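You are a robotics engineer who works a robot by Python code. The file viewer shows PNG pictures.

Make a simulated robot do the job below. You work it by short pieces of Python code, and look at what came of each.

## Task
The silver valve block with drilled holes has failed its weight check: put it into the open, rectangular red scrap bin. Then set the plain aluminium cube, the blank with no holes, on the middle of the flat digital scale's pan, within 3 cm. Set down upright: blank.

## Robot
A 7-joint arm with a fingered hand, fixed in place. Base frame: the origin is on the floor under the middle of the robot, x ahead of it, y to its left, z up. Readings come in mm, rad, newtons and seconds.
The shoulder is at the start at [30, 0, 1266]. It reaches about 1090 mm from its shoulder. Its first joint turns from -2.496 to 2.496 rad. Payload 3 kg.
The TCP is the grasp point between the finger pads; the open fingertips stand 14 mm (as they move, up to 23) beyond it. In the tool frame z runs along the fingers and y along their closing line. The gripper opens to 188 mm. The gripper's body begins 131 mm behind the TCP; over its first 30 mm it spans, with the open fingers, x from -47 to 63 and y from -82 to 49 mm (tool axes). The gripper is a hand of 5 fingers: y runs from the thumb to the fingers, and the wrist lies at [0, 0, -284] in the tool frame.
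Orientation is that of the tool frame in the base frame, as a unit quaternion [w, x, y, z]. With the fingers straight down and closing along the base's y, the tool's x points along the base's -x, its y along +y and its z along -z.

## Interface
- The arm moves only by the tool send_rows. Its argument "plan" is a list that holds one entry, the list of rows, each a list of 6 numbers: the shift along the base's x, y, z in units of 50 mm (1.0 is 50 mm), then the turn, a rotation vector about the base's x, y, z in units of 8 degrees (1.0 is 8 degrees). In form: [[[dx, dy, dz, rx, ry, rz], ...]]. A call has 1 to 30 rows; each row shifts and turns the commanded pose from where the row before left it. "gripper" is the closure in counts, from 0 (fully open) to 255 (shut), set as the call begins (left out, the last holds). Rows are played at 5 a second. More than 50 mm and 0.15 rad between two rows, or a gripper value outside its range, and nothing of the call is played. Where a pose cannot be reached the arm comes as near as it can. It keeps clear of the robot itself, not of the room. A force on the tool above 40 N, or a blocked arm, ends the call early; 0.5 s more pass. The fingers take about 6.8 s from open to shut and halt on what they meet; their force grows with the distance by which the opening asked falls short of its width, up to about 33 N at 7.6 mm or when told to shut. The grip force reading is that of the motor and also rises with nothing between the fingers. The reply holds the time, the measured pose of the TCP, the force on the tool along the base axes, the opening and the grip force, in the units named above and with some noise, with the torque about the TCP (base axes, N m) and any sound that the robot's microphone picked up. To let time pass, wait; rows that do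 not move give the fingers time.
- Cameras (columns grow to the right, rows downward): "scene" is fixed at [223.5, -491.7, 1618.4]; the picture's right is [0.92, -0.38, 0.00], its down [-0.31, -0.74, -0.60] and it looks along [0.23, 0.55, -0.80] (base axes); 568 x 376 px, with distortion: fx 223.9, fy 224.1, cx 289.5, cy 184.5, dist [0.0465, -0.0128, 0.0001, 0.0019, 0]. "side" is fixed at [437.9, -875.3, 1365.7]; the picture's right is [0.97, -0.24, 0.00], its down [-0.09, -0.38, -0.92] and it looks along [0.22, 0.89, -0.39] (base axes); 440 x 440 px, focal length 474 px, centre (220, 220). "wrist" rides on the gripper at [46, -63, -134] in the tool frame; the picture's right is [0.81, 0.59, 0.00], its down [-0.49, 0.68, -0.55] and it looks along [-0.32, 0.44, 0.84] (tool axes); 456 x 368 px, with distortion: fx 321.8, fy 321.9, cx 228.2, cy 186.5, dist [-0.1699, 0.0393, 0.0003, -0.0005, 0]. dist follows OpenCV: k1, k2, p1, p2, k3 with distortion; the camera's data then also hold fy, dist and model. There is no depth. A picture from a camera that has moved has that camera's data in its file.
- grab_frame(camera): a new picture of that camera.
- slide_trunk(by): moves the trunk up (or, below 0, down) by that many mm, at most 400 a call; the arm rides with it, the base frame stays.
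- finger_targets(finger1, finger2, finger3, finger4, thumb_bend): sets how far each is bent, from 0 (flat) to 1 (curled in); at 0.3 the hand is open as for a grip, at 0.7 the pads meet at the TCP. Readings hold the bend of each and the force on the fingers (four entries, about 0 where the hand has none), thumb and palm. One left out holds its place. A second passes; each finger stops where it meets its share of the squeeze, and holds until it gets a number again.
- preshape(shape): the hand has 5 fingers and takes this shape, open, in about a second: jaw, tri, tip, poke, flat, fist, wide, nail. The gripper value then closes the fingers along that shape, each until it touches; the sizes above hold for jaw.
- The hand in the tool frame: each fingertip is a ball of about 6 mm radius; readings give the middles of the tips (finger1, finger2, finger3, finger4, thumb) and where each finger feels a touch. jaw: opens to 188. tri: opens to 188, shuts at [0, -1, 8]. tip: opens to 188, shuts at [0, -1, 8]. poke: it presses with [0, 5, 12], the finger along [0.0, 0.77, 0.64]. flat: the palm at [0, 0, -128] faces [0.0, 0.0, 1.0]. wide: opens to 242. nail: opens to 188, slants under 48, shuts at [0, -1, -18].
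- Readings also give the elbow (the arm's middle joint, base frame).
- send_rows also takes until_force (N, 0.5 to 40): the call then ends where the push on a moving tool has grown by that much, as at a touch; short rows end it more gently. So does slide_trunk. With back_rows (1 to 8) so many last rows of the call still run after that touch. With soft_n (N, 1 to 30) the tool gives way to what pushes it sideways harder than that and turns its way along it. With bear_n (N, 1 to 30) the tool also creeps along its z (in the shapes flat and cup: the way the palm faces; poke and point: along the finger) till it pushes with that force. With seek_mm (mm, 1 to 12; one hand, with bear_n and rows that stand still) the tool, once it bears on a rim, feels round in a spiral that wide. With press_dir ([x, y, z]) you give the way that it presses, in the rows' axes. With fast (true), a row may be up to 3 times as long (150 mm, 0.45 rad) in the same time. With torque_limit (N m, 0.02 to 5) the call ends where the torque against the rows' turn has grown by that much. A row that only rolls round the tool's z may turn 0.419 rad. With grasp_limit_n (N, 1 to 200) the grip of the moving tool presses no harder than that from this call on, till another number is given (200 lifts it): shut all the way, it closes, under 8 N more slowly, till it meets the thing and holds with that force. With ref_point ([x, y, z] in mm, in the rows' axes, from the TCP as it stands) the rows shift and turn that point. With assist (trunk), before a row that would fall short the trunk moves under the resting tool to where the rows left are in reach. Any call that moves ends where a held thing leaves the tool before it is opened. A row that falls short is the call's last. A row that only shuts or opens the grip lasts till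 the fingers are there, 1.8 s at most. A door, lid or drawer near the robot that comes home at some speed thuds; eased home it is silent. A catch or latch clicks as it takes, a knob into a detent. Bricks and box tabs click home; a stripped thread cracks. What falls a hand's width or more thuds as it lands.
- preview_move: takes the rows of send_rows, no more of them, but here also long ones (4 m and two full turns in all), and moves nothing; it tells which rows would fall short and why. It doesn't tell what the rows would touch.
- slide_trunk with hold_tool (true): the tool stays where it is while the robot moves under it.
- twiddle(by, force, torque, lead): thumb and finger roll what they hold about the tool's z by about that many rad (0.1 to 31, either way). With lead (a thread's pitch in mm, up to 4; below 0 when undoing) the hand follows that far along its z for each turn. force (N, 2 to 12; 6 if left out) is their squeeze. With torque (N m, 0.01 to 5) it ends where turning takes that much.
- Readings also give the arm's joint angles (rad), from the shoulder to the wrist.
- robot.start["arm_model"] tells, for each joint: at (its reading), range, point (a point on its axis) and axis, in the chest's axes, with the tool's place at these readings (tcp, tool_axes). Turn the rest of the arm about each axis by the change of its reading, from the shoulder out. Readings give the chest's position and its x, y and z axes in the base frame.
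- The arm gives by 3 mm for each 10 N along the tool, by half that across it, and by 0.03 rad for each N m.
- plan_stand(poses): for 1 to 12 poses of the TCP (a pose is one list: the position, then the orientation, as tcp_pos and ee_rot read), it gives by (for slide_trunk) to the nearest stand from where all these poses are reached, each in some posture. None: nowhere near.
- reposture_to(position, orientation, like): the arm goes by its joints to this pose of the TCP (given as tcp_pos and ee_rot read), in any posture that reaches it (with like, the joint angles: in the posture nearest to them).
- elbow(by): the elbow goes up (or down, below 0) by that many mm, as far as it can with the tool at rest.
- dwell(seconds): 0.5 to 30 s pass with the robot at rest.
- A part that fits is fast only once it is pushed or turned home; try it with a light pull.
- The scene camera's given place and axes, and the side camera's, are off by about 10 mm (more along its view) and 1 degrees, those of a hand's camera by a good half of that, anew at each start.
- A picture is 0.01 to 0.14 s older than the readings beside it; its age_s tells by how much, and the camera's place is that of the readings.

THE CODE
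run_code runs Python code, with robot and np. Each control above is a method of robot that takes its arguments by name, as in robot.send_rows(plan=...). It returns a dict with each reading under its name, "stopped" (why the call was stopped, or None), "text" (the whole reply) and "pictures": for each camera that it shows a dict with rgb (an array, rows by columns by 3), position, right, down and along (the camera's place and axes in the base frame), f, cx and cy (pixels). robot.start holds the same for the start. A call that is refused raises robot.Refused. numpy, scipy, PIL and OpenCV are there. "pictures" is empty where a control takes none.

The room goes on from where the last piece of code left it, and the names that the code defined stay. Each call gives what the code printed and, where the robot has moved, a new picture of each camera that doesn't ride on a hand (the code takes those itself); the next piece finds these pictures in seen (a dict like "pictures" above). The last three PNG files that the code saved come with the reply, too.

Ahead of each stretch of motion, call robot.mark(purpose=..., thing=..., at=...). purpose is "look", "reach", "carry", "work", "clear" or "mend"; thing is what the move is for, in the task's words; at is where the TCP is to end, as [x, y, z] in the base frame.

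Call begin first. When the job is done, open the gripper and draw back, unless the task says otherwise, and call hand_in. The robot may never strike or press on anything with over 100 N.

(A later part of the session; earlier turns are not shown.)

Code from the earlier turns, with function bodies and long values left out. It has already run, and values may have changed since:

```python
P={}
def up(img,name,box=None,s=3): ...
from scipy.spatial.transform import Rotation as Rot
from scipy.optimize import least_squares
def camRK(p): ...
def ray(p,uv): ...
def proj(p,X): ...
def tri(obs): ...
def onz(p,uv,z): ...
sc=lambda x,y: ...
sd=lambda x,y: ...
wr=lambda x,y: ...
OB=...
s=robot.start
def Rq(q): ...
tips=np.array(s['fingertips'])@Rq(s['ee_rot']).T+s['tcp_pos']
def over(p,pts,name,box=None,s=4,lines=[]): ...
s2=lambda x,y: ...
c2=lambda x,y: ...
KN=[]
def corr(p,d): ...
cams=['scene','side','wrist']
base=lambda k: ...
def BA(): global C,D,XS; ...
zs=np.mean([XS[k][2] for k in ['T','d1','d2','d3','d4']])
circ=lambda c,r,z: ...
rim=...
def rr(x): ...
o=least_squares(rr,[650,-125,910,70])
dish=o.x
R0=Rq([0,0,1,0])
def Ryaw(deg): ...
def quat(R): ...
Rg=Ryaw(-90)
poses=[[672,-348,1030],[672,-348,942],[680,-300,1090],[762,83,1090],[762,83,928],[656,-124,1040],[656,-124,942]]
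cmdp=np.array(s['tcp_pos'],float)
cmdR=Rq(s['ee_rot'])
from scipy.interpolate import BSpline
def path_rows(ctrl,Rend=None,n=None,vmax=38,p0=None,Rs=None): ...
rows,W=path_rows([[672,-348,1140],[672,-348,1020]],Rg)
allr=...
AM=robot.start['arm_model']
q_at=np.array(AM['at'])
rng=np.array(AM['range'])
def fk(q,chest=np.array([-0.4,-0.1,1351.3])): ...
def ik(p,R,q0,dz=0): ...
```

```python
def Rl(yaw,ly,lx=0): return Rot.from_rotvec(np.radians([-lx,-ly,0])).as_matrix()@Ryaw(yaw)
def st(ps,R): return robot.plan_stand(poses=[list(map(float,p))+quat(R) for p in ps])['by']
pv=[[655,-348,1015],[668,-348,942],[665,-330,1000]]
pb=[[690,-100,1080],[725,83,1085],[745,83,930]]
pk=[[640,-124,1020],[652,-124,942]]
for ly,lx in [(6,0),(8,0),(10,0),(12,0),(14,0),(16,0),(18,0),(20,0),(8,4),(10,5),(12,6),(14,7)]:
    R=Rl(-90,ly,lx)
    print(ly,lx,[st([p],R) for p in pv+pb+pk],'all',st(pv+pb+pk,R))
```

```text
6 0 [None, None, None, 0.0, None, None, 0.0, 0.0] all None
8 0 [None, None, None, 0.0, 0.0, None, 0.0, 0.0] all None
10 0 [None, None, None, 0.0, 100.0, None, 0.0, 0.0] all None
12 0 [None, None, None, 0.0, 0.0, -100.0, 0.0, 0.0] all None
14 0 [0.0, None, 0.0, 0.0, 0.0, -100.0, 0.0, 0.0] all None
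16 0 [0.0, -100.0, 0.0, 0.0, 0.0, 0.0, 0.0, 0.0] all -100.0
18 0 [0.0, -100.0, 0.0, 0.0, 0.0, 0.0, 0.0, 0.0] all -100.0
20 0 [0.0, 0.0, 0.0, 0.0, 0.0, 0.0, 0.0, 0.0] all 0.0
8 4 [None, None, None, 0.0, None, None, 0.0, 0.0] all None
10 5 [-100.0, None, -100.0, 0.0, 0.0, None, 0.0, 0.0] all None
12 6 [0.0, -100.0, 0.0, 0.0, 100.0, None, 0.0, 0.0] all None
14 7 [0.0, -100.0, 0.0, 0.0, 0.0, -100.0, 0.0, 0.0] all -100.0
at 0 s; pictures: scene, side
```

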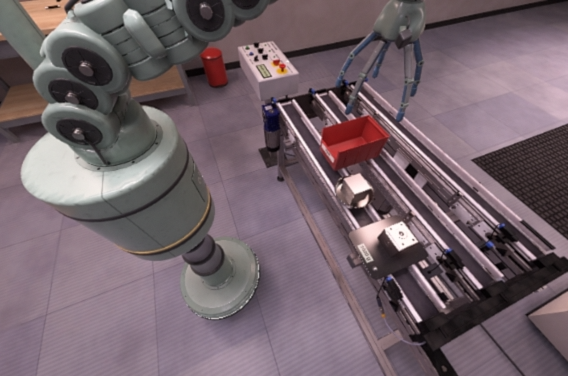

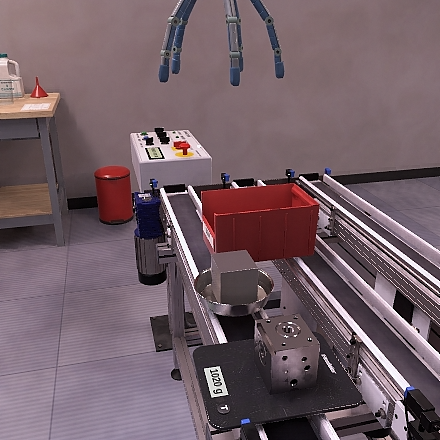

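```python
for ly in [15,17]:
  R=Rl(-90,ly)
  for dz in [-100,-150,-200]:
    print(ly,dz)
    for p in pv+pb+pk:
        q,e=ik(np.array(p),R,np.r_[q_at[:6],-0.1],dz);print('  ',p,q,round(e,1))
# rails near the bin (top z ~ 862)
for n,uv in dict(r1=(310,650),r2=(265,410),r2b=(420,615),r3=(415,365),r4=(470,315),r3b=(240,150),r4b=(310,135),r2c=(140,235)).items(): print(n,onz(C['scene'],sc(*uv),860))
print('front lip',tri([(C['side'],sd(133,187)),(C['wrist'],wr(584,320))]))
```

```text
15 -100
   [655, -348, 1015] [ 0.58  0.57  0.   -0.14  0.15  0.57 -0.55] 15.8
   [668, -348, 942] [ 0.57  0.62  0.   -0.14  0.14  0.52 -0.55] 33.4
   [665, -330, 1000] [ 0.55  0.58  0.   -0.14  0.14  0.56 -0.52] 16.5
   [690, -100, 1080] [ 0.25  0.44 -0.05  0.06  0.06  0.44 -0.16] 0.0
   [725, 83, 1085] [ 0.04  0.5  -0.13 -0.08 -0.04  0.57  0.2 ] 0.0
   [745, 83, 930] [-0.11  0.62 -0.01 -0.14 -0.04  0.51  0.13] 23.5
   [640, -124, 1020] [ 0.29  0.45 -0.04  0.14  0.09  0.32 -0.26] 0.0
   [652, -124, 942] [ 0.31  0.52 -0.06  0.09  0.06  0.32 -0.23] 0.0
15 -150
   [655, -348, 1015] [ 0.58  0.54  0.01 -0.14  0.15  0.6  -0.54] 13.6
   [668, -348, 942] [ 0.57  0.59  0.   -0.14  0.14  0.55 -0.54] 26.2
   [665, -330, 1000] [ 0.55  0.55  0.   -0.14  0.14  0.59 -0.51] 13.3
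   [690, -100, 1080] [ 0.24  0.42 -0.04  0.05  0.07  0.48 -0.16] 0.0
   [725, 83, 1085] [ 0.03  0.49 -0.11 -0.11 -0.03  0.62  0.19] 0.0
   [745, 83, 930] [-0.11  0.59 -0.01 -0.14 -0.04  0.54  0.13] 15.5
   [640, -124, 1020] [ 0.27  0.41 -0.02  0.15  0.08  0.35 -0.26] 0.0
   [652, -124, 942] [ 0.3   0.48 -0.05  0.11  0.08  0.33 -0.24] 0.0
15 -200
   [655, -348, 1015] [ 0.58  0.52  0.01 -0.14  0.15  0.63 -0.53] 14.6
   [668, -348, 942] [ 0.57  0.56  0.   -0.14  0.14  0.58 -0.53] 22.4
   [665, -330, 1000] [ 0.55  0.52  0.01 -0.14  0.14  0.62 -0.5 ] 13.3
   [690, -100, 1080] [ 0.24  0.39 -0.04  0.03  0.07  0.53 -0.15] 0.0
   [725, 83, 1085] [-0.11  0.47 -0.01 -0.14 -0.04  0.67  0.12] 3.1
   [745, 83, 930] [-0.11  0.56 -0.01 -0.14 -0.04  0.57  0.12] 10.9
   [640, -124, 1020] [ 0.26  0.38 -0.01  0.15  0.08  0.39 -0.26] 0.0
   [652, -124, 942] [ 0.28  0.44 -0.03  0.13  0.08  0.36 -0.25] 0.0
17 -100
   [655, -348, 1015] [ 0.59  0.58  0.01 -0.14  0.17  0.56 -0.56] 10.2
   [668, -348, 942] [ 0.58  0.62  0.   -0.14  0.16  0.51 -0.57] 28.1
   [665, -330, 1000] [ 0.56  0.58  0.   -0.14  0.16  0.55 -0.53] 10.8
   [690, -100, 1080] [ 0.25  0.44 -0.05  0.08  0.07  0.41 -0.17] 0.0
   [725, 83, 1085] [ 0.05  0.48 -0.13 -0.03 -0.03  0.51  0.22] 0.0
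   [745, 83, 930] [-0.12  0.63 -0.01 -0.14 -0.05  0.5   0.13] 17.1
   [640, -124, 1020] [ 0.3   0.44 -0.04  0.16  0.11  0.29 -0.28] 0.0
   [652, -124, 942] [ 0.33  0.51 -0.07  0.11  0.08  0.29 -0.24] 0.0
17 -150
   [655, -348, 1015] [ 0.59  0.55  0.01 -0.14  0.17  0.59 -0.55] 7.8
   [668, -348, 942] [ 0.58  0.59  0.   -0.14  0.16  0.54 -0.55] 20.7
   [665, -330, 1000] [ 0.56  0.55  0.01 -0.14  0.16  0.58 -0.52] 7.4
   [690, -100, 1080] [ 0.24  0.41 -0.04  0.07  0.08  0.45 -0.17] 0.0
   [725, 83, 1085] [ 0.05  0.46 -0.13 -0.04 -0.01  0.55  0.21] 0.0
   [745, 83, 930] [-0.11  0.6  -0.01 -0.14 -0.05  0.53  0.13] 8.8
   [640, -124, 1020] [ 0.27  0.41 -0.02  0.17  0.1   0.32 -0.29] 0.0
   [652, -124, 942] [ 0.31  0.47 -0.05  0.13  0.1   0.3  -0.26] 0.0
17 -200
   [655, -348, 1015] [ 0.59  0.52  0.01 -0.14  0.17  0.62 -0.53] 8.7
   [668, -348, 942] [ 0.58  0.56  0.01 -0.14  0.17  0.57 -0.54] 16.7
   [665, -330, 1000] [ 0.56  0.53  0.01 -0.14  0.17  0.61 -0.51] 7.3
   [690, -100, 1080] [ 0.24  0.38 -0.03  0.05  0.08  0.5  -0.16] 0.0
   [725, 83, 1085] [ 0.04  0.45 -0.12 -0.09 -0.01  0.62  0.2 ] 0.0
   [745, 83, 930] [-0.11  0.57 -0.01 -0.14 -0.04  0.56  0.13] 4.0
   [640, -124, 1020] [ 0.26  0.37 -0.    0.16  0.09  0.36 -0.28] 0.0
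   [652, -124, 942] [ 0.29  0.43 -0.03  0.14  0.1   0.33 -0.27] 0.0
r1 [ 599.99 -213.09  860.  ]
r2 [687.9    0.95 860.  ]
r2b [ 693.23 -218.65  860.  ]
r3 [838.41  -3.82 860.  ]
r4 [921.12  29.15 860.  ]
r3b [843.64 318.72 860.  ]
r4b [924.78 312.56 860.  ]
r2c [687.53 241.02 860.  ]
front lip (array([651.75, 149.37, 928.89]), [np.float64(0.6), np.float64(0.6)])
at 0 s; pictures: none, as the robot has not moved
```

```python
def show(r,keys=('stopped','tcp_pos','ee_rot','wrist_force','wrist_torque','gripper_width','grip_force','bend','finger forces','fingertips','joint angles','trunk travel left (down, up)')):
    for k in keys: print(k,':',r.get(k))
robot.mark(purpose='reach',thing='silver valve block',at=[668,-348,942])
r=robot.preshape(shape='tri')
r=robot.slide_trunk(by=-180);print(r['text'])
cmdp=np.array(r['tcp_pos'],float);cmdR=Rq(r['ee_rot'])
for ly in [12,13,14,15,16]:
    rows,W=path_rows([[635,-335,1090],[650,-348,1010]],Rl(-90,ly))
    wp=[[650,-348,1010],[670,-348,940],[665,-335,1010],[690,-100,1085],[735,83,1085],[750,83,925],[725,83,1040],[640,-124,1030],[652,-124,942]]
    allr=rows+[list((np.array(b)-a)/50)+[0,0,0] for a,b in zip(wp,wp[1:])]
    print(ly,len(rows),robot.preview_move(plan=[allr])['text'])
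```

```text
clock: 3.6
tcp_pos: [637.2, -76.1, 1104.3]
ee_rot: [-0.001, 0.0, 1.0, 0.0]
wrist_force: [0.1, 0.0, 0.2]
wrist_torque: [0.01, 0.0, -0.02]
gripper_width: 187.7
grip_force: 0.1
shape: tri
bend: [0.0, 0.3, 0.3, 0.0, 0.3]
finger forces: [0.0, 0.1, 0.0, 0.0, 0.0, 0.0]
fingertips: [[137.3, -44.2, -17.3], [58.8, 81.4, 7.9], [-58.4, 81.4, 7.6], [-137.1, -43.8, -16.5], [-0.6, -99.6, 7.7]]
joint angles: [0.208, 0.421, -0.052, -0.045, 0.035, 0.686, -1.66]
elbow: [436.4, -56.6, 1390.7]
trunk travel left (down, up): [-194.0, 296.0]
chest position: [0.2, -1.3, 1170.4]
chest axes: [[1.0, 0.0, -0.0001], [0.0, 1.0, 0.0001], [0.0001, -0.0001, 1.0]]
12 16 would fall short: row 10, 11, 12, 13, 14, 15, 16, 17, 18, 20, 21 (row 10: the arm can't take that pose from this posture; short by 13.0 mm and 0.07 rad; another posture of the arm reaches the last pose; with assist the robot looks for a place from which the rows are in reach)
fingertips at the last pose, as now bent (base frame): [[605.0, 15.0, 947.0], [732.0, -63.0, 950.0], [732.0, -181.0, 950.0], [605.0, -259.0, 949.0], [555.0, -122.0, 912.0]]
13 16 would fall short: row 12, 13, 14, 15, 16, 17, 18, 20, 21 (row 12: the arm can't take that pose from this posture; short by 25.0 mm and 0.122 rad; another posture of the arm reaches the last pose; with assist the robot looks for a place from which the rows are in reach)
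fingertips at the last pose, as now bent (base frame): [[605.0, 15.0, 946.0], [732.0, -63.0, 951.0], [732.0, -181.0, 951.0], [605.0, -259.0, 948.0], [556.0, -122.0, 911.0]]
14 16 would fall short: row 17, 18, 20 (row 17: the arm can't take that pose from this posture; short by 46.0 mm and 0.0 rad; another posture of the arm reaches the last pose; with assist the robot looks for a place from which the rows are in reach)
fingertips at the last pose, as now bent (base frame): [[605.0, 15.0, 946.0], [732.0, -63.0, 953.0], [732.0, -181.0, 953.0], [605.0, -259.0, 947.0], [556.0, -122.0, 909.0]]
15 16 every row is in reach
fingertips at the last pose, as now bent (base frame): [[605.0, 15.0, 945.0], [732.0, -63.0, 954.0], [732.0, -181.0, 954.0], [604.0, -259.0, 946.0], [557.0, -122.0, 907.0]]
16 16 every row is in reach
fingertips at the last pose, as now bent (base frame): [[605.0, 15.0, 944.0], [732.0, -63.0, 955.0], [731.0, -181.0, 956.0], [604.0, -259.0, 945.0], [558.0, -122.0, 906.0]]
at 4 s; pictures: scene, side
```

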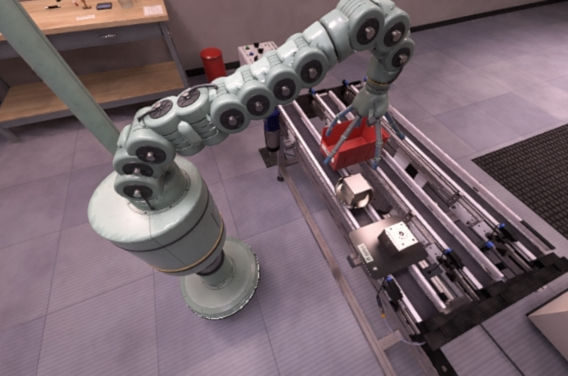

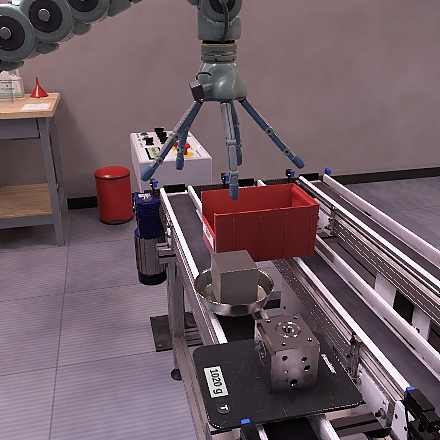

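```python
RD={}
def snap(tag,cs=('scene','side','wrist')):
    for c in cs:
        r=robot.grab_frame(camera=c);P[c+tag]=r['pictures'][c];RD[c+tag]=r;C[c+tag]=corr(P[c+tag],D[c])
def wtips(r): return np.array(r['fingertips'])@Rq(r['ee_rot']).T+r['tcp_pos']
snap('1');r1=r
def go(ctrl,Rend=None,n=None,vmax=38,extra=0,**kw):
    global cmdp,cmdR
    rows,W=path_rows(ctrl,Rend,n,vmax)
    r=robot.send_rows(plan=[rows+[[0]*6]*extra],**kw)
    if r['stopped']: cmdp=np.array(r['tcp_pos'],float);cmdR=Rq(r['ee_rot'])
    else:
        cmdp=W[-1]
        if Rend is not None: cmdR=Rend
    return r
Rg=Rl(-90,16)
r=go([[632,-335,1085],[645,-348,1015]],Rg,gripper=80);print(r['text'])
snap('2');r2=r
over(C['wrist1'],list(XS.values())+list(wtips(r1)),'a.png',None,2)
over(C['wrist2'],list(XS.values())+list(wtips(r2)),'b.png',None,2)
over(C['side2'],list(wtips(r2)),'c.png',(170,170,390,440),4)
```

```text
clock: 7.3
tcp_pos: [644.4, -344.4, 1013.7]
ee_rot: [0.099, 0.701, 0.699, 0.099]
wrist_force: [0.1, 0.4, 0.1]
wrist_torque: [0.01, -0.01, 0.0]
gripper_width: 128.5
grip_force: 0.1
shape: tri
bend: [0.0, 0.43, 0.43, 0.0, 0.43]
finger forces: [0.1, 0.1, 0.0, 0.0, 0.0, 0.1]
fingertips: [[135.8, -43.1, -16.4], [40.2, 57.2, 8.0], [-40.6, 56.7, 7.7], [-138.0, -45.1, -18.4], [-0.8, -71.4, 6.5]]
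joint angles: [0.25, 0.473, 0.227, -0.024, 0.112, 0.531, -0.691]
elbow: [395.8, -219.9, 1322.5]
joints allow a turn about the tool's z of: [3.665, -2.443]
trunk travel left (down, up): [-194.0, 296.0]
chest position: [-0.1, -1.2, 1170.2]
chest axes: [[1.0, 0.0, 0.0002], [0.0, 1.0, 0.0], [-0.0002, 0.0, 1.0]]
at 7 s; pictures: scene, side, a.png, b.png, c.png
```

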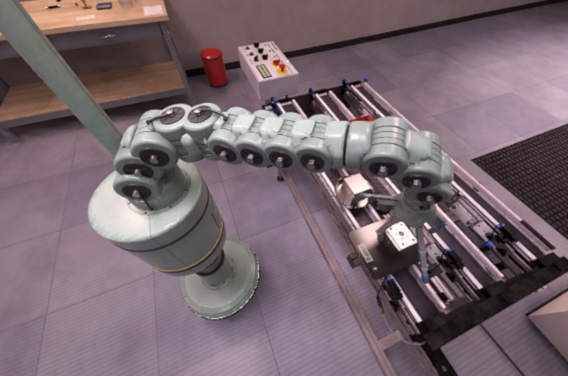

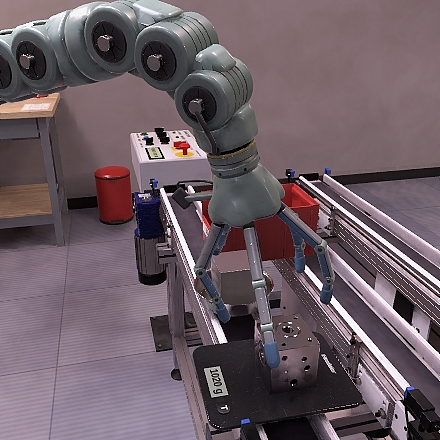

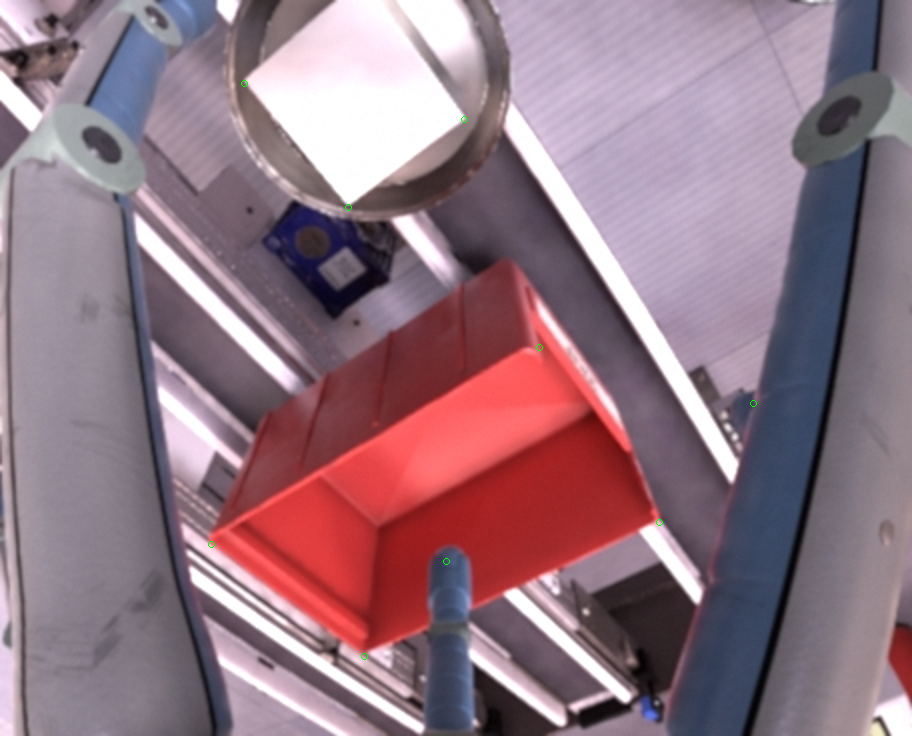

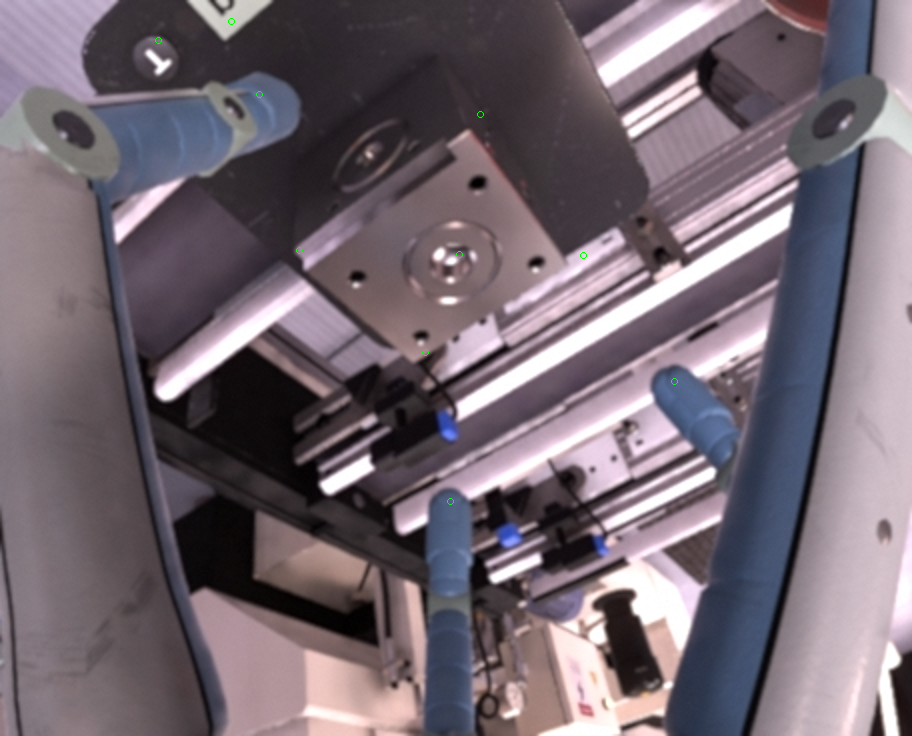

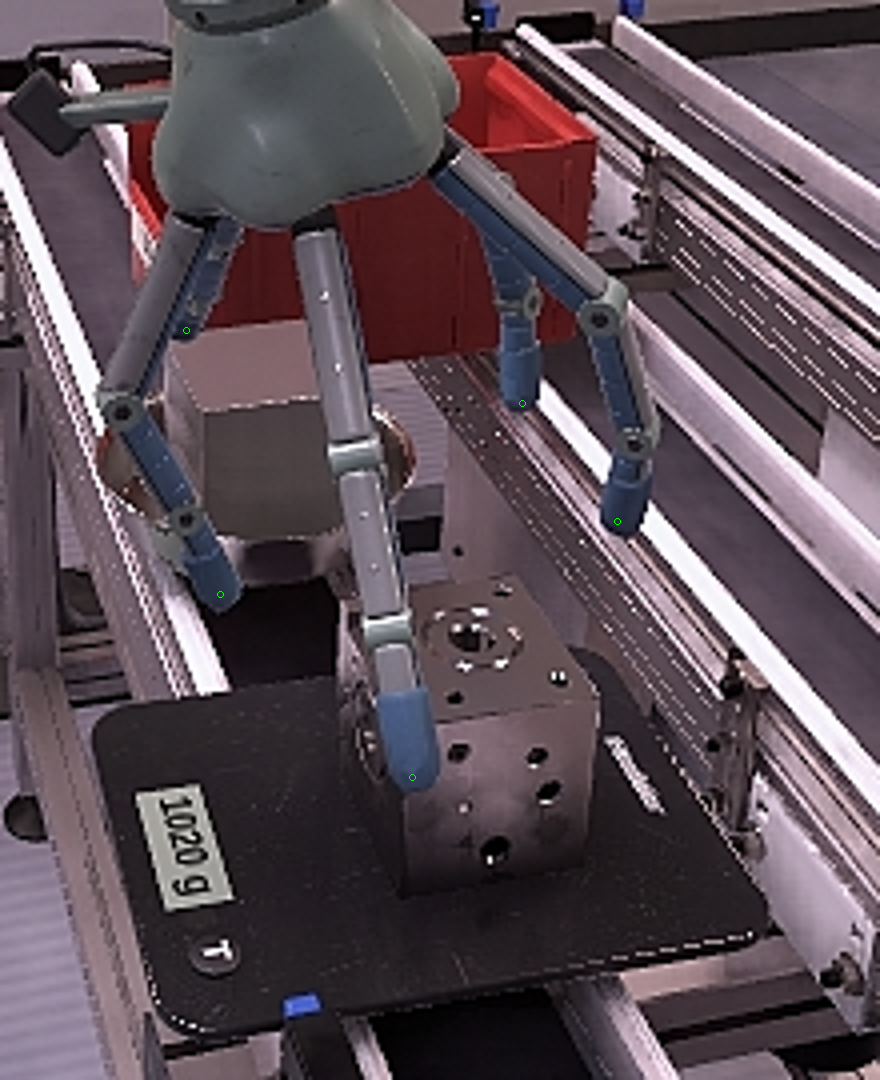

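```python
print(RD['wrist2']['tcp_pos'],RD['wrist1']['tcp_pos'])
OB['v-+']['wrist2']=wr(469,129);OB['v++']['wrist2']=wr(567,259);OB['v+-']['wrist2']=wr(417,361);OB['v--']['wrist2']=wr(301,262)
OB['vc']['wrist2']=wr(453,262);OB['T']['wrist2']=wr(156,59);OB['d3']['wrist2']=wr(225,40)
OB['h-+']=dict(scene=sc(504,695),side=sd(394,604),wrist2=wr(478,182))
OB['h++']=dict(scene=sc(558,673),side=sd(503,590),wrist2=wr(537,264))
OB['h+-']=dict(scene=sc(616,748),side=sd(559,679),wrist2=wr(422,338))
OB['h--']=dict(scene=sc(565,771),side=sd(455,697),wrist2=wr(357,279))
for k,u in {'b-+':(465,119),'b++':(352,204),'b+-':(247,80),'r-+':(657,520),'r++':(366,652),'r+-':(210,540),'r--':(535,343)}.items(): OB[k]['wrist1']=wr(*u)
OB['floor++']=dict(scene=sc(357,234),wrist=wr(394,402),wrist1=wr(379,526))
t2=wtips(RD['wrist2'])
for i,u in [(1,(672,382)),(2,(449,503)),(4,(272,98))]: KN.append(('wrist2',wr(*u),t2[i],3))
for i,u in [(0,(186,326)),(1,(519,400)),(2,(622,520)),(3,(413,775)),(4,(222,594))]: KN.append(('side',sd(*u),t2[i],0.9))
BA()
for g in 'vhbr': print(g,np.mean([XS[g+t] for t in ['-+','++','+-','--']],axis=0))
over(C['wrist2'],list(XS.values())+list(t2),'b.png',(30,0,380,280),3)
```

```text
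Traceback (most recent call last):
  File "code10", line 2, in <module>
    print(RD['wrist2']['tcp_pos'],RD['wrist1']['tcp_pos'])
          ~~~~~~~~~~~~^^^^^^^^^^^
KeyError: 'tcp_pos'
at 7 s; pictures: none, as the robot has not moved
```

```python
Rc0=camRK(P['wrist'])[0];Rt0=Rq(s['ee_rot']);camR_t=Rc0@Rt0;camp_t=Rt0.T@(P['wrist']['position']-s['tcp_pos'])
def tool_of(p):
    Rt=camRK(p)[0].T@camR_t;return p['position']-Rt@camp_t,Rt
print(tool_of(P['wrist1'])[0],tool_of(P['wrist2'])[0])
OB['v-+']['wrist2']=wr(469,129);OB['v++']['wrist2']=wr(567,259);OB['v+-']['wrist2']=wr(417,361);OB['v--']['wrist2']=wr(301,262)
OB['vc']['wrist2']=wr(453,262);OB['T']['wrist2']=wr(156,59);OB['d3']['wrist2']=wr(225,40)
OB['h-+']=dict(scene=sc(504,695),side=sd(394,604),wrist2=wr(478,182))
OB['h++']=dict(scene=sc(558,673),side=sd(503,590),wrist2=wr(537,264))
OB['h+-']=dict(scene=sc(616,748),side=sd(559,679),wrist2=wr(422,338))
OB['h--']=dict(scene=sc(565,771),side=sd(455,697),wrist2=wr(357,279))
for k,u in {'b-+':(465,119),'b++':(352,204),'b+-':(247,80),'r-+':(657,520),'r++':(366,652),'r+-':(210,540),'r--':(535,343)}.items(): OB[k]['wrist1']=wr(*u)
OB['floor++']=dict(scene=sc(357,234),wrist=wr(394,402),wrist1=wr(379,526))
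tp,tR=tool_of(P['wrist2']);t2=np.array(r2['fingertips'])@tR.T+tp
for i,u in [(1,(672,382)),(2,(449,503)),(4,(272,98))]: KN.append(('wrist2',wr(*u),t2[i],3))
for i,u in [(0,(186,326)),(1,(519,400)),(2,(622,520)),(3,(413,775)),(4,(222,594))]: KN.append(('side',sd(*u),t2[i],0.9))
BA()
for g in 'vhbr': print(g,np.mean([XS[g+t] for t in ['-+','++','+-','--']],axis=0))
over(C['wrist2'],list(XS.values())+list(t2),'b.png',(30,0,380,280),3)
```

```text
[ 636.55  -74.56 1104.69] [ 644.5  -345.35 1014.08]
rms 0.6157821157078235
[[ -3.53  -5.89   7.4   11.15 -14.01   8.94]
 [  4.11  -2.38   9.12   6.83   4.61  -4.26]
 [  1.51   4.46 -17.33  -1.19  -6.67  -2.15]]
v-+ [ 630.69 -315.78  954.12]
v++ [ 697.63 -315.75  953.92]
v+- [ 699.16 -388.37  954.48]
v-- [ 632.66 -388.71  954.  ]
vc [ 668.46 -348.72  955.11]
b-+ [615.57 -91.54 952.28]
b++ [684.04 -91.16 952.36]
b+- [ 684.05 -165.1   952.15]
b-- [ 616.42 -162.65  952.4 ]
r-+ [650.25 153.7  989.65]
r++ [879.67 153.57 989.47]
r+- [879.63   8.43 989.81]
r-- [645.26   7.17 989.78]
T [ 562.05 -399.02  882.75]
d1 [ 552.75 -313.62  880.74]
d2 [ 576.36 -313.87  879.91]
d3 [ 575.02 -375.22  879.89]
d4 [ 550.2  -375.76  881.67]
h-+ [ 647.53 -323.78  955.33]
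h++ [ 689.79 -325.36  955.63]
h+- [ 689.24 -378.64  955.84]
h-- [ 650.95 -378.72  955.23]
floor++ [871.74 144.6  875.14]
v [ 665.04 -352.15  954.13]
h [ 669.38 -351.63  955.51]
b [ 650.02 -127.61  952.3 ]
r [763.7   80.72 989.68]
at 7 s; pictures: b.png
```

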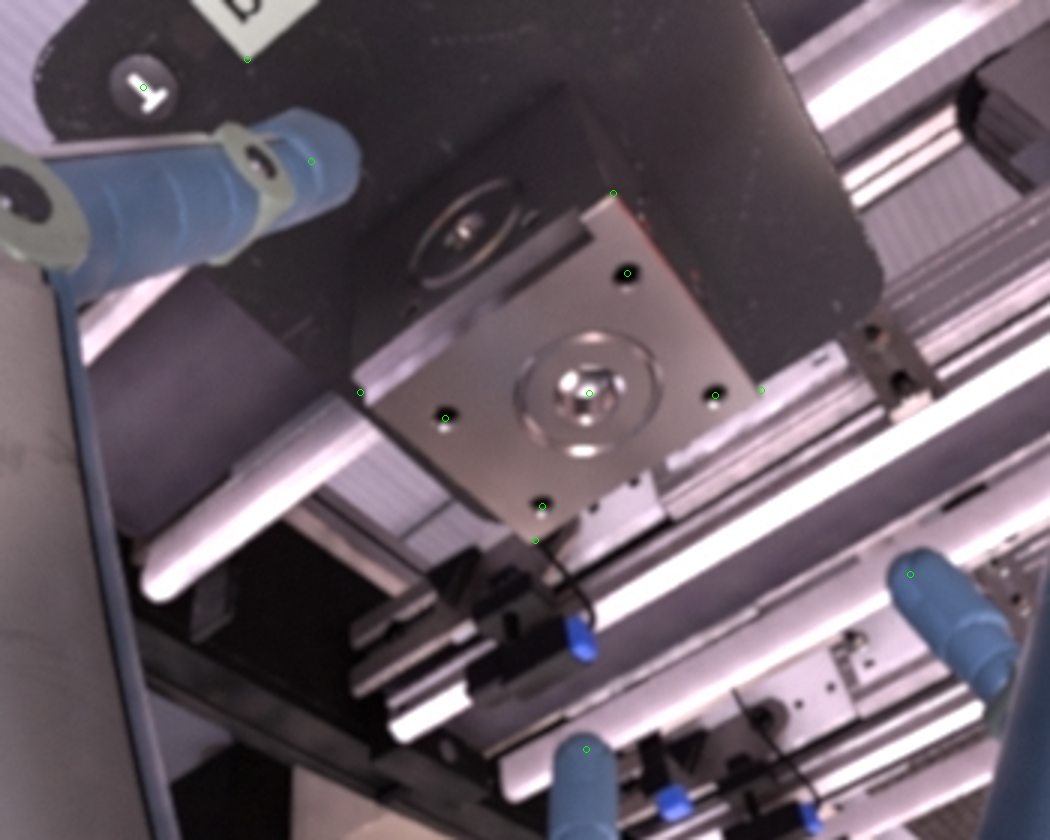

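```python
tp1,tR1=tool_of(P['wrist1']);t1=np.array(r1['fingertips'])@tR1.T+tp1
over(C['side1'],list(t1),'a.png',(135,70,315,205),6)
```

```text
at 7 s; pictures: a.png
```

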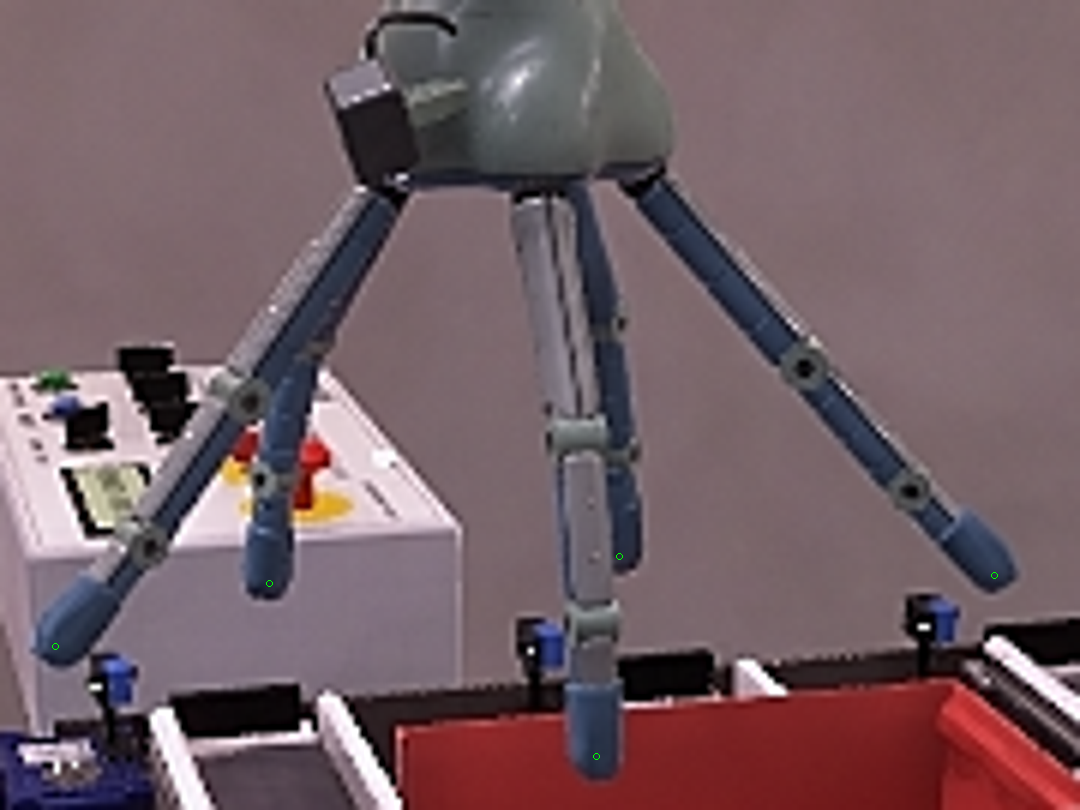

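```python
az={'f1':-18,'f2':54,'f3':126,'f4':198,'th':270}
def onplane(p,uv,tp,tR,a,off=0):
    a=np.radians(a);e=np.array([np.cos(a),np.sin(a),0]);n=tR@np.array([-np.sin(a),np.cos(a),0])
    o,v=ray(p,uv);sg=np.sign((o-tp)@n);X=o+v*((tp+sg*off*n-o)@n)/(v@n);t=tR.T@(X-tp);return np.array([t@e,t[2]])
s3=lambda x,y:(135+x/6-.5,70+y/6-.5)
for n,u,off in [('base',(645,180),0),('pip',(805,368),8),('dip',(910,490),7),('tip',(994,570),0),('under',(720,293),5)]: print('f4',n,onplane(C['side1'],s3(*u),tp1,tR1,198,off))
for n,u,off in [('base',(385,190),0),('pip',(248,400),8),('dip',(148,545),7),('tip',(58,642),0),('under',(335,300),0)]: print('f1',n,onplane(C['side1'],s3(*u),tp1,tR1,-18,off))
for n,u,off in [('base',(196,218),0),('pip',(121,412),8),('dip',(186,520),7),('tip',(222,594),0)]: print('th',n,onplane(C['side2'],sd(*u),tp,tR,270,off))
def fpts(a,rz):
    a=np.radians(a);rz=np.array(rz,float);o=[]
    for p,q in zip(rz,rz[1:]):
        for t in np.linspace(0,1,40):
            r_,z=p+(q-p)*t;o.append([r_*np.cos(a),r_*np.sin(a),z])
    return np.array(o)
idle=fpts(-18,[[38,-133],[144,-17]])@Rg.T
for h in [50,55,60,65]:
    print(h,np.min(np.hypot(np.abs(idle[:,1])-72.5,np.maximum(0,idle[:,2]-h)))-7)
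```

```text
f4 base [  39.55 -129.93]
f4 pip [ 85.96 -79.18]
f4 dip [117.43 -43.91]
f4 tip [143.62 -18.39]
f4 under [ 61.34 -99.54]
f1 base [  38.59 -130.26]
f1 pip [ 87.05 -79.59]
f1 dip [118.51 -43.57]
f1 tip [143.65 -18.45]
f1 under [  55.13 -101.88]
th base [  40.64 -129.56]
th pip [ 82.94 -78.69]
th dip [ 74.92 -30.63]
th tip [71.49  7.99]
50 12.97667495888654
55 9.769734829275325
60 6.565965137700108
65 3.3683052632654924
at 7 s; pictures: none, as the robot has not moved
```

```python
cmdp=np.array([644.6,-346.3,1014.6])
robot.mark(purpose='reach',thing='silver valve block',at=[667,-352,939])
r=go([[664,-352.5,985],[667,-352.5,939]],vmax=18,gripper=100);show(r)
if not r['stopped']:
    r=robot.send_rows(plan=[[[0]*6]],gripper=255);print(r['text'])
snap('3');r3=r
over(C['wrist3'],list(XS.values()),'b.png',None,2)
over(C['side3'],list(wtips(r3)),'c.png',(170,200,390,440),4)
```

```text
stopped : None
tcp_pos : [668.7, -352.9, 937.7]
ee_rot : [0.098, 0.7, 0.7, 0.097]
wrist_force : [0.3, 0.4, 0.4]
wrist_torque : [-0.01, -0.01, -0.04]
gripper_width : 113.8
grip_force : 0.1
bend : [0.03, 0.46, 0.46, 0.0, 0.46]
finger forces : [0.0, 0.1, 0.0, 0.1, 0.0, 0.0]
fingertips : [[131.2, -43.1, -12.3], [37.2, 50.7, 8.3], [-37.3, 50.2, 7.1], [-137.5, -44.6, -18.6], [-0.2, -62.6, 8.2]]
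joint angles : [0.525, 0.546, 0.038, -0.066, 0.159, 0.511, -0.586]
trunk travel left (down, up) : [-194.0, 296.0]
clock: 11.3
tcp_pos: [668.6, -353.1, 937.9]
ee_rot: [0.097, 0.701, 0.7, 0.096]
wrist_force: [3.0, -0.4, 0.9]
mean force: [0.93, -0.19, 0.3]
wrist_torque: [-0.03, 0.17, 0.01]
gripper_width: 75.1
grip_force: 32.6
shape: tri
bend: [0.12, 0.54, 0.55, 0.11, 0.54]
finger forces: [0.1, 18.4, 18.3, 0.1, 33.5, 0.0]
fingertips: [[121.2, -38.5, -3.1], [24.4, 34.9, 6.2], [-25.3, 35.4, 6.6], [-120.7, -39.3, -3.5], [0.3, -44.0, 7.2]]
touch: [-, [24.2, 32.8, 7.8], [-25.5, 32.3, 5.9], -, [0.3, -41.6, 7.0]]
joint angles: [0.527, 0.552, 0.037, -0.075, 0.157, 0.52, -0.583]
elbow: [406.5, -245.7, 1250.6]
joints allow a turn about the tool's z of: [3.491, -2.443]
trunk travel left (down, up): [-194.0, 296.0]
chest position: [0.0, -0.8, 1171.9]
chest axes: [[1.0, 0.0, -0.0002], [0.0, 1.0, 0.0], [0.0002, 0.0, 1.0]]
at 11 s; pictures: scene, side, b.png, c.png
```

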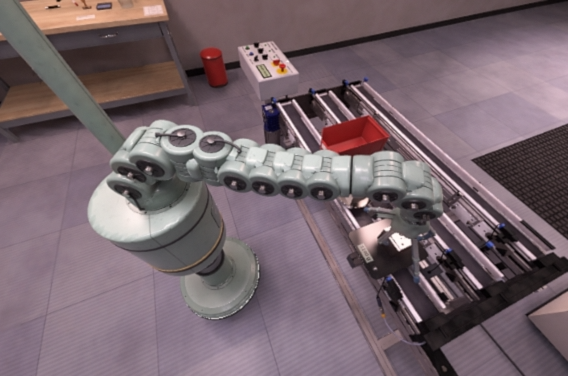

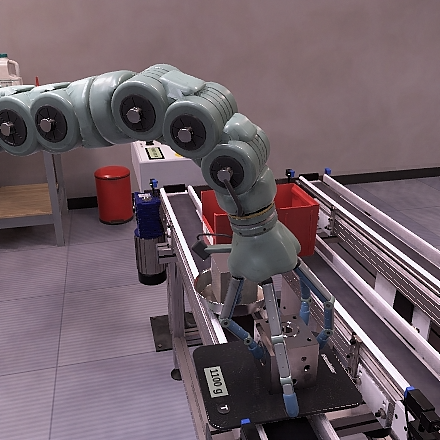

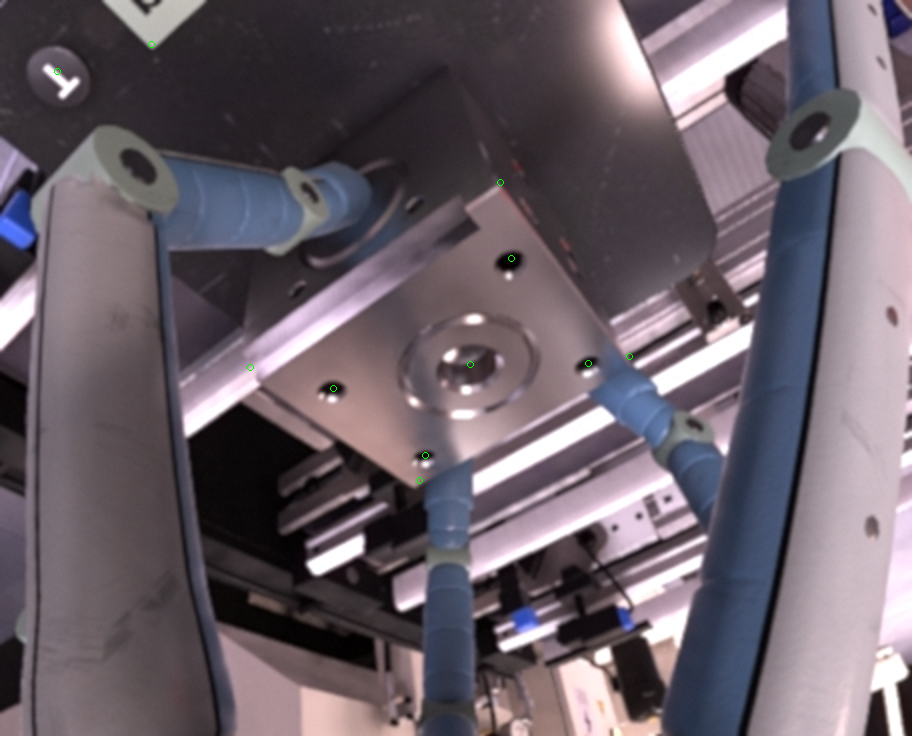

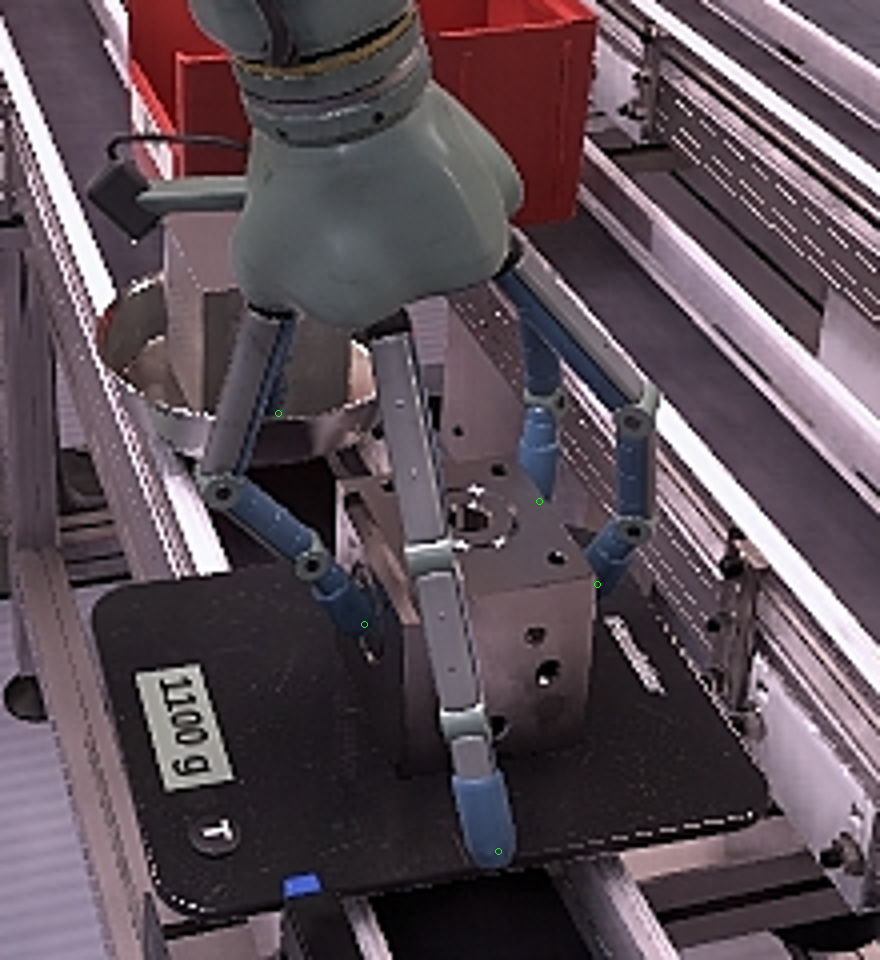

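```python
print('bot --',tri([(C['wrist1'],wr(513,259)),(C['wrist'],wr(496,181)),(C['scene'],sc(225,400))]))
print('bot +-',tri([(C['wrist1'],wr(263,414)),(C['wrist'],wr(312,304)),(C['scene'],sc(432,338)),(C['side'],sd(574,340))]))
print('valve bot -+',tri([(C['wrist2'],wr(436,56)),(C['wrist3'],wr(445,67)),(C['scene'],sc(440,738))]))
o,v=ray(C['side'],sd(402,893));print('valve bot --',o+v*(-388.5-o[1])/v[1])
tp3,tR3=tool_of(P['wrist3']);print(tp3)
print('f1 pip bend0',onplane(C['wrist1'],wr(838,115),tp1,tR1,-18,8),'0.12',onplane(C['wrist3'],wr(808,130),tp3,tR3,-18,8),'0.3',onplane(C['wrist'],wr(786,143),*tool_of(P['wrist']),-18,8))
s4=lambda x,y:(170+x/4-.5,200+y/4-.5)
print('th pip',onplane(C['side3'],s4(223,492),tp3,tR3,270,8),'f3 pip',onplane(C['side3'],s4(632,421),tp3,tR3,126,8))
rimp=[XS['r'+t] for t in ['-+','++','+-','--','-+']]
over(C['wrist1'],[XS['floor++']],'a.png',(95,120,340,340),4,[rimp])
over(C['side'],[XS['floor++']],'b.png',(195,175,330,270),8,[rimp])
```

```text
bot -- (array([649.97,  10.4 , 875.63]), [np.float64(0.8), np.float64(1.1), np.float64(1.2)])
bot +- (array([870.22,   8.21, 866.19]), [np.float64(3.1), np.float64(2.6), np.float64(4.5), np.float64(4.0)])
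valve bot -+ (array([ 630.51, -316.65,  887.21]), [np.float64(0.9), np.float64(0.4), np.float64(1.3)])
valve bot -- [ 631.23 -388.5   882.67]
[ 667.56 -352.14  940.06]
f1 pip bend0 [ 84.4  -82.23] 0.12 [ 81.47 -79.64] 0.3 [ 78.99 -77.94]
th pip [ 76.05 -73.67] f3 pip [ 71.45 -71.93]
at 11 s; pictures: a.png, b.png
```

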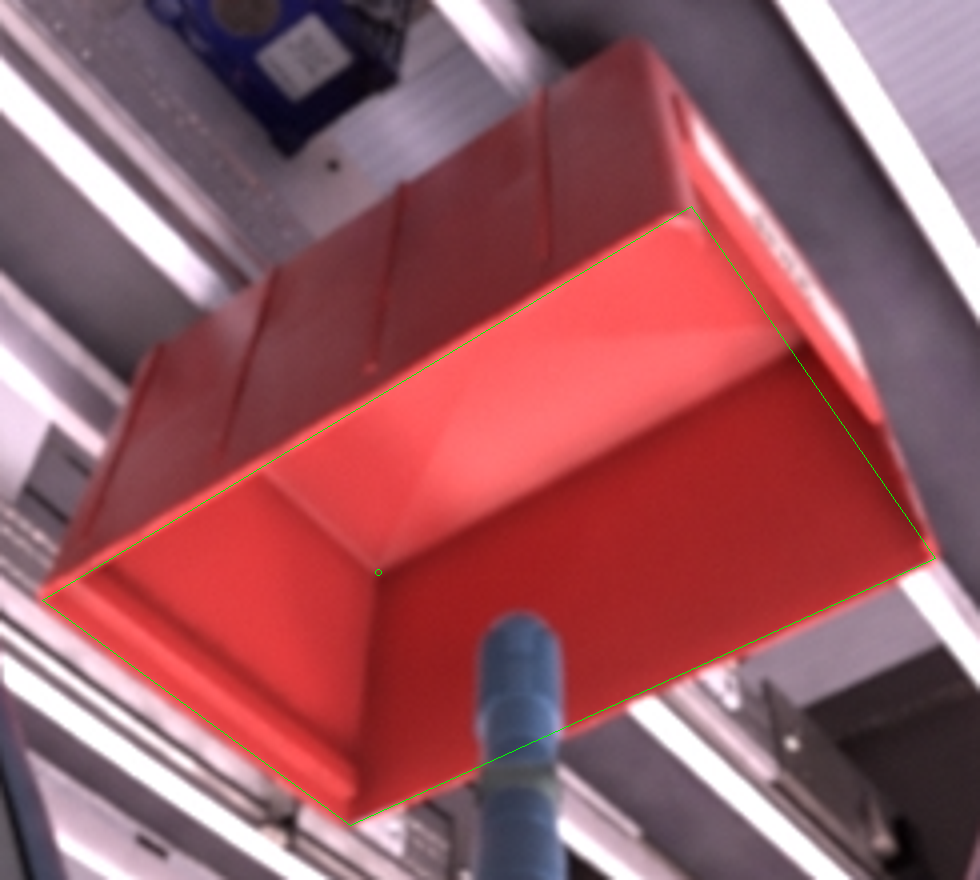

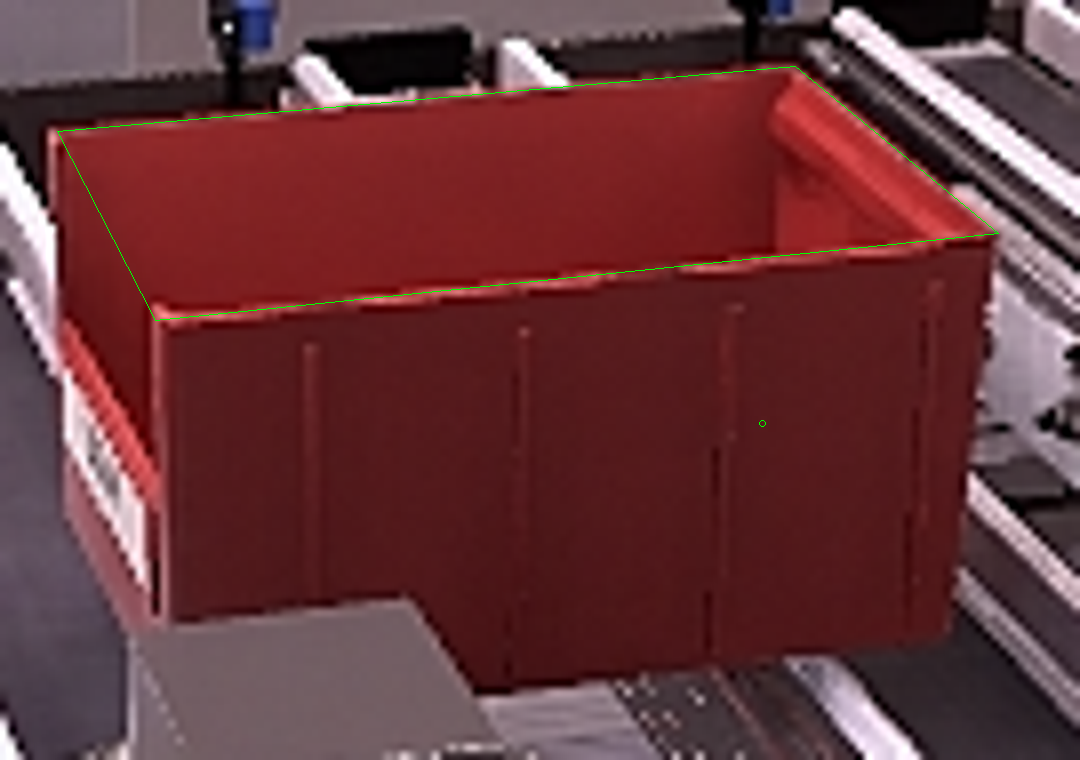

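```python
ctrl=[[664,-352.5,1050],[690,-180,1095],[746,81,1092],[748,81,1066]]
rows,W=path_rows(ctrl,vmax=36);print(len(rows));print(W)
pvw=robot.preview_move(plan=[rows+[[0,0,-135/50,0,0,0]]])['text'];print(pvw)
if pvw.startswith('every'):
    robot.mark(purpose='carry',thing='silver valve block',at=[748,81,933])
    r=go(ctrl,vmax=36);print(r['text'])
    snap('4');r4=r
    over(C['wrist4'],[XS['floor++']],'b.png',None,2,[rimp])
    over(C['side4'],list(wtips(r4)),'c.png',(180,80,340,270),5)
    over(C['scene4'],list(wtips(r4)),'a.png',(300,50,420,190),6)
```

```text
20
[[ 667.   -352.5   939.  ]
 [ 666.88 -352.46  943.48]
 [ 666.62 -351.92  956.62]
 [ 666.44 -349.49  977.39]
 [ 666.8  -342.7  1003.76]
 [ 668.32 -328.22 1031.87]
 [ 671.47 -304.19 1055.57]
 [ 675.89 -273.62 1070.36]
 [ 681.03 -240.63 1078.45]
 [ 686.73 -207.25 1084.33]
 [ 692.85 -173.7  1088.52]
 [ 699.32 -140.06 1091.32]
 [ 706.07 -106.4  1092.95]
 [ 713.06  -72.75 1093.57]
 [ 720.23  -39.14 1093.34]
 [ 727.43   -5.86 1092.12]
 [ 734.23   25.04 1089.54]
 [ 740.17   51.29 1085.23]
 [ 744.79   70.58 1078.74]
 [ 747.46   80.03 1070.31]
 [ 748.     81.   1066.  ]]
would fall short: row 19 (row 19: the arm can't take that pose from this posture; short by 7.0 mm and 0.0 rad; another posture of the arm reaches the last pose; with assist the robot looks for a place from which the rows are in reach)
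fingertips at the last pose, as now bent (base frame): [[710.0, 201.0, 923.0], [784.0, 106.0, 933.0], [784.0, 56.0, 934.0], [709.0, -40.0, 924.0], [708.0, 81.0, 912.0]]
at 11 s; pictures: scene, side
```

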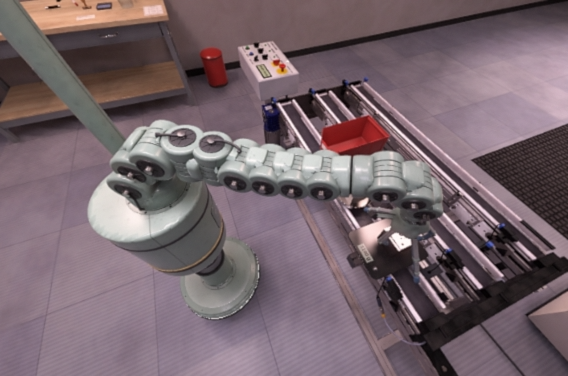

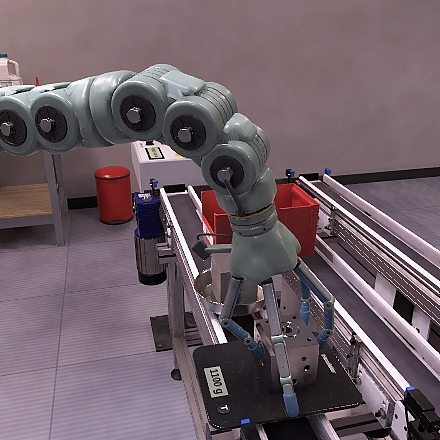

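```python
ctrl=[[660,-352.5,1050],[680,-180,1090],[728,81,1088],[732,81,1064]]
rows,W=path_rows(ctrl,vmax=36);print(len(rows))
pvw=robot.preview_move(plan=[rows+[[2/50,0,-27/50,0,0,0]]*5])['text'];print(pvw)
if pvw.startswith('every'):
    robot.mark(purpose='carry',thing='silver valve block',at=[742,81,933])
    r=go(ctrl,vmax=36);print(r['text'])
    snap('4');r4=r
    over(C['wrist4'],[XS['floor++']],'b.png',None,2,[rimp])
    over(C['side4'],list(wtips(r4)),'c.png',(180,80,340,270),5)
    over(C['scene4'],list(wtips(r4)),'a.png',(300,50,420,190),6)
```

```text
19
every row is in reach
fingertips at the last pose, as now bent (base frame): [[704.0, 201.0, 920.0], [778.0, 106.0, 931.0], [778.0, 56.0, 931.0], [704.0, -40.0, 922.0], [702.0, 81.0, 910.0]]
clock: 15.6
tcp_pos: [733.8, 80.3, 1062.4]
ee_rot: [0.098, 0.701, 0.7, 0.097]
wrist_force: [0.8, -0.2, -10.2]
wrist_torque: [0.01, 0.01, -0.01]
gripper_width: 72.7
grip_force: 32.7
shape: tri
bend: [0.25, 0.56, 0.56, 0.25, 0.54]
finger forces: [0.0, 16.1, 16.2, 0.0, 33.8, 0.0]
fingertips: [[102.8, -33.5, 5.3], [23.2, 32.3, 6.8], [-24.1, 32.3, 7.0], [-103.2, -32.9, 4.9], [0.3, -44.0, 7.2]]
touch: [-, [24.3, 28.9, 7.4], [-24.7, 28.8, 7.3], -, [0.3, -41.5, 7.3]]
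joint angles: [0.117, 0.426, -0.164, 0.005, 0.033, 0.518, 0.215]
elbow: [445.8, 39.9, 1363.3]
joints allow a turn about the tool's z of: [2.967, -3.142]
trunk travel left (down, up): [-194.0, 296.0]
chest position: [0.2, 0.2, 1171.4]
chest axes: [[1.0, 0.0, -0.0005], [0.0, 1.0, -0.0001], [0.0005, 0.0001, 1.0]]
at 16 s; pictures: scene, side, b.png, c.png, a.png
```

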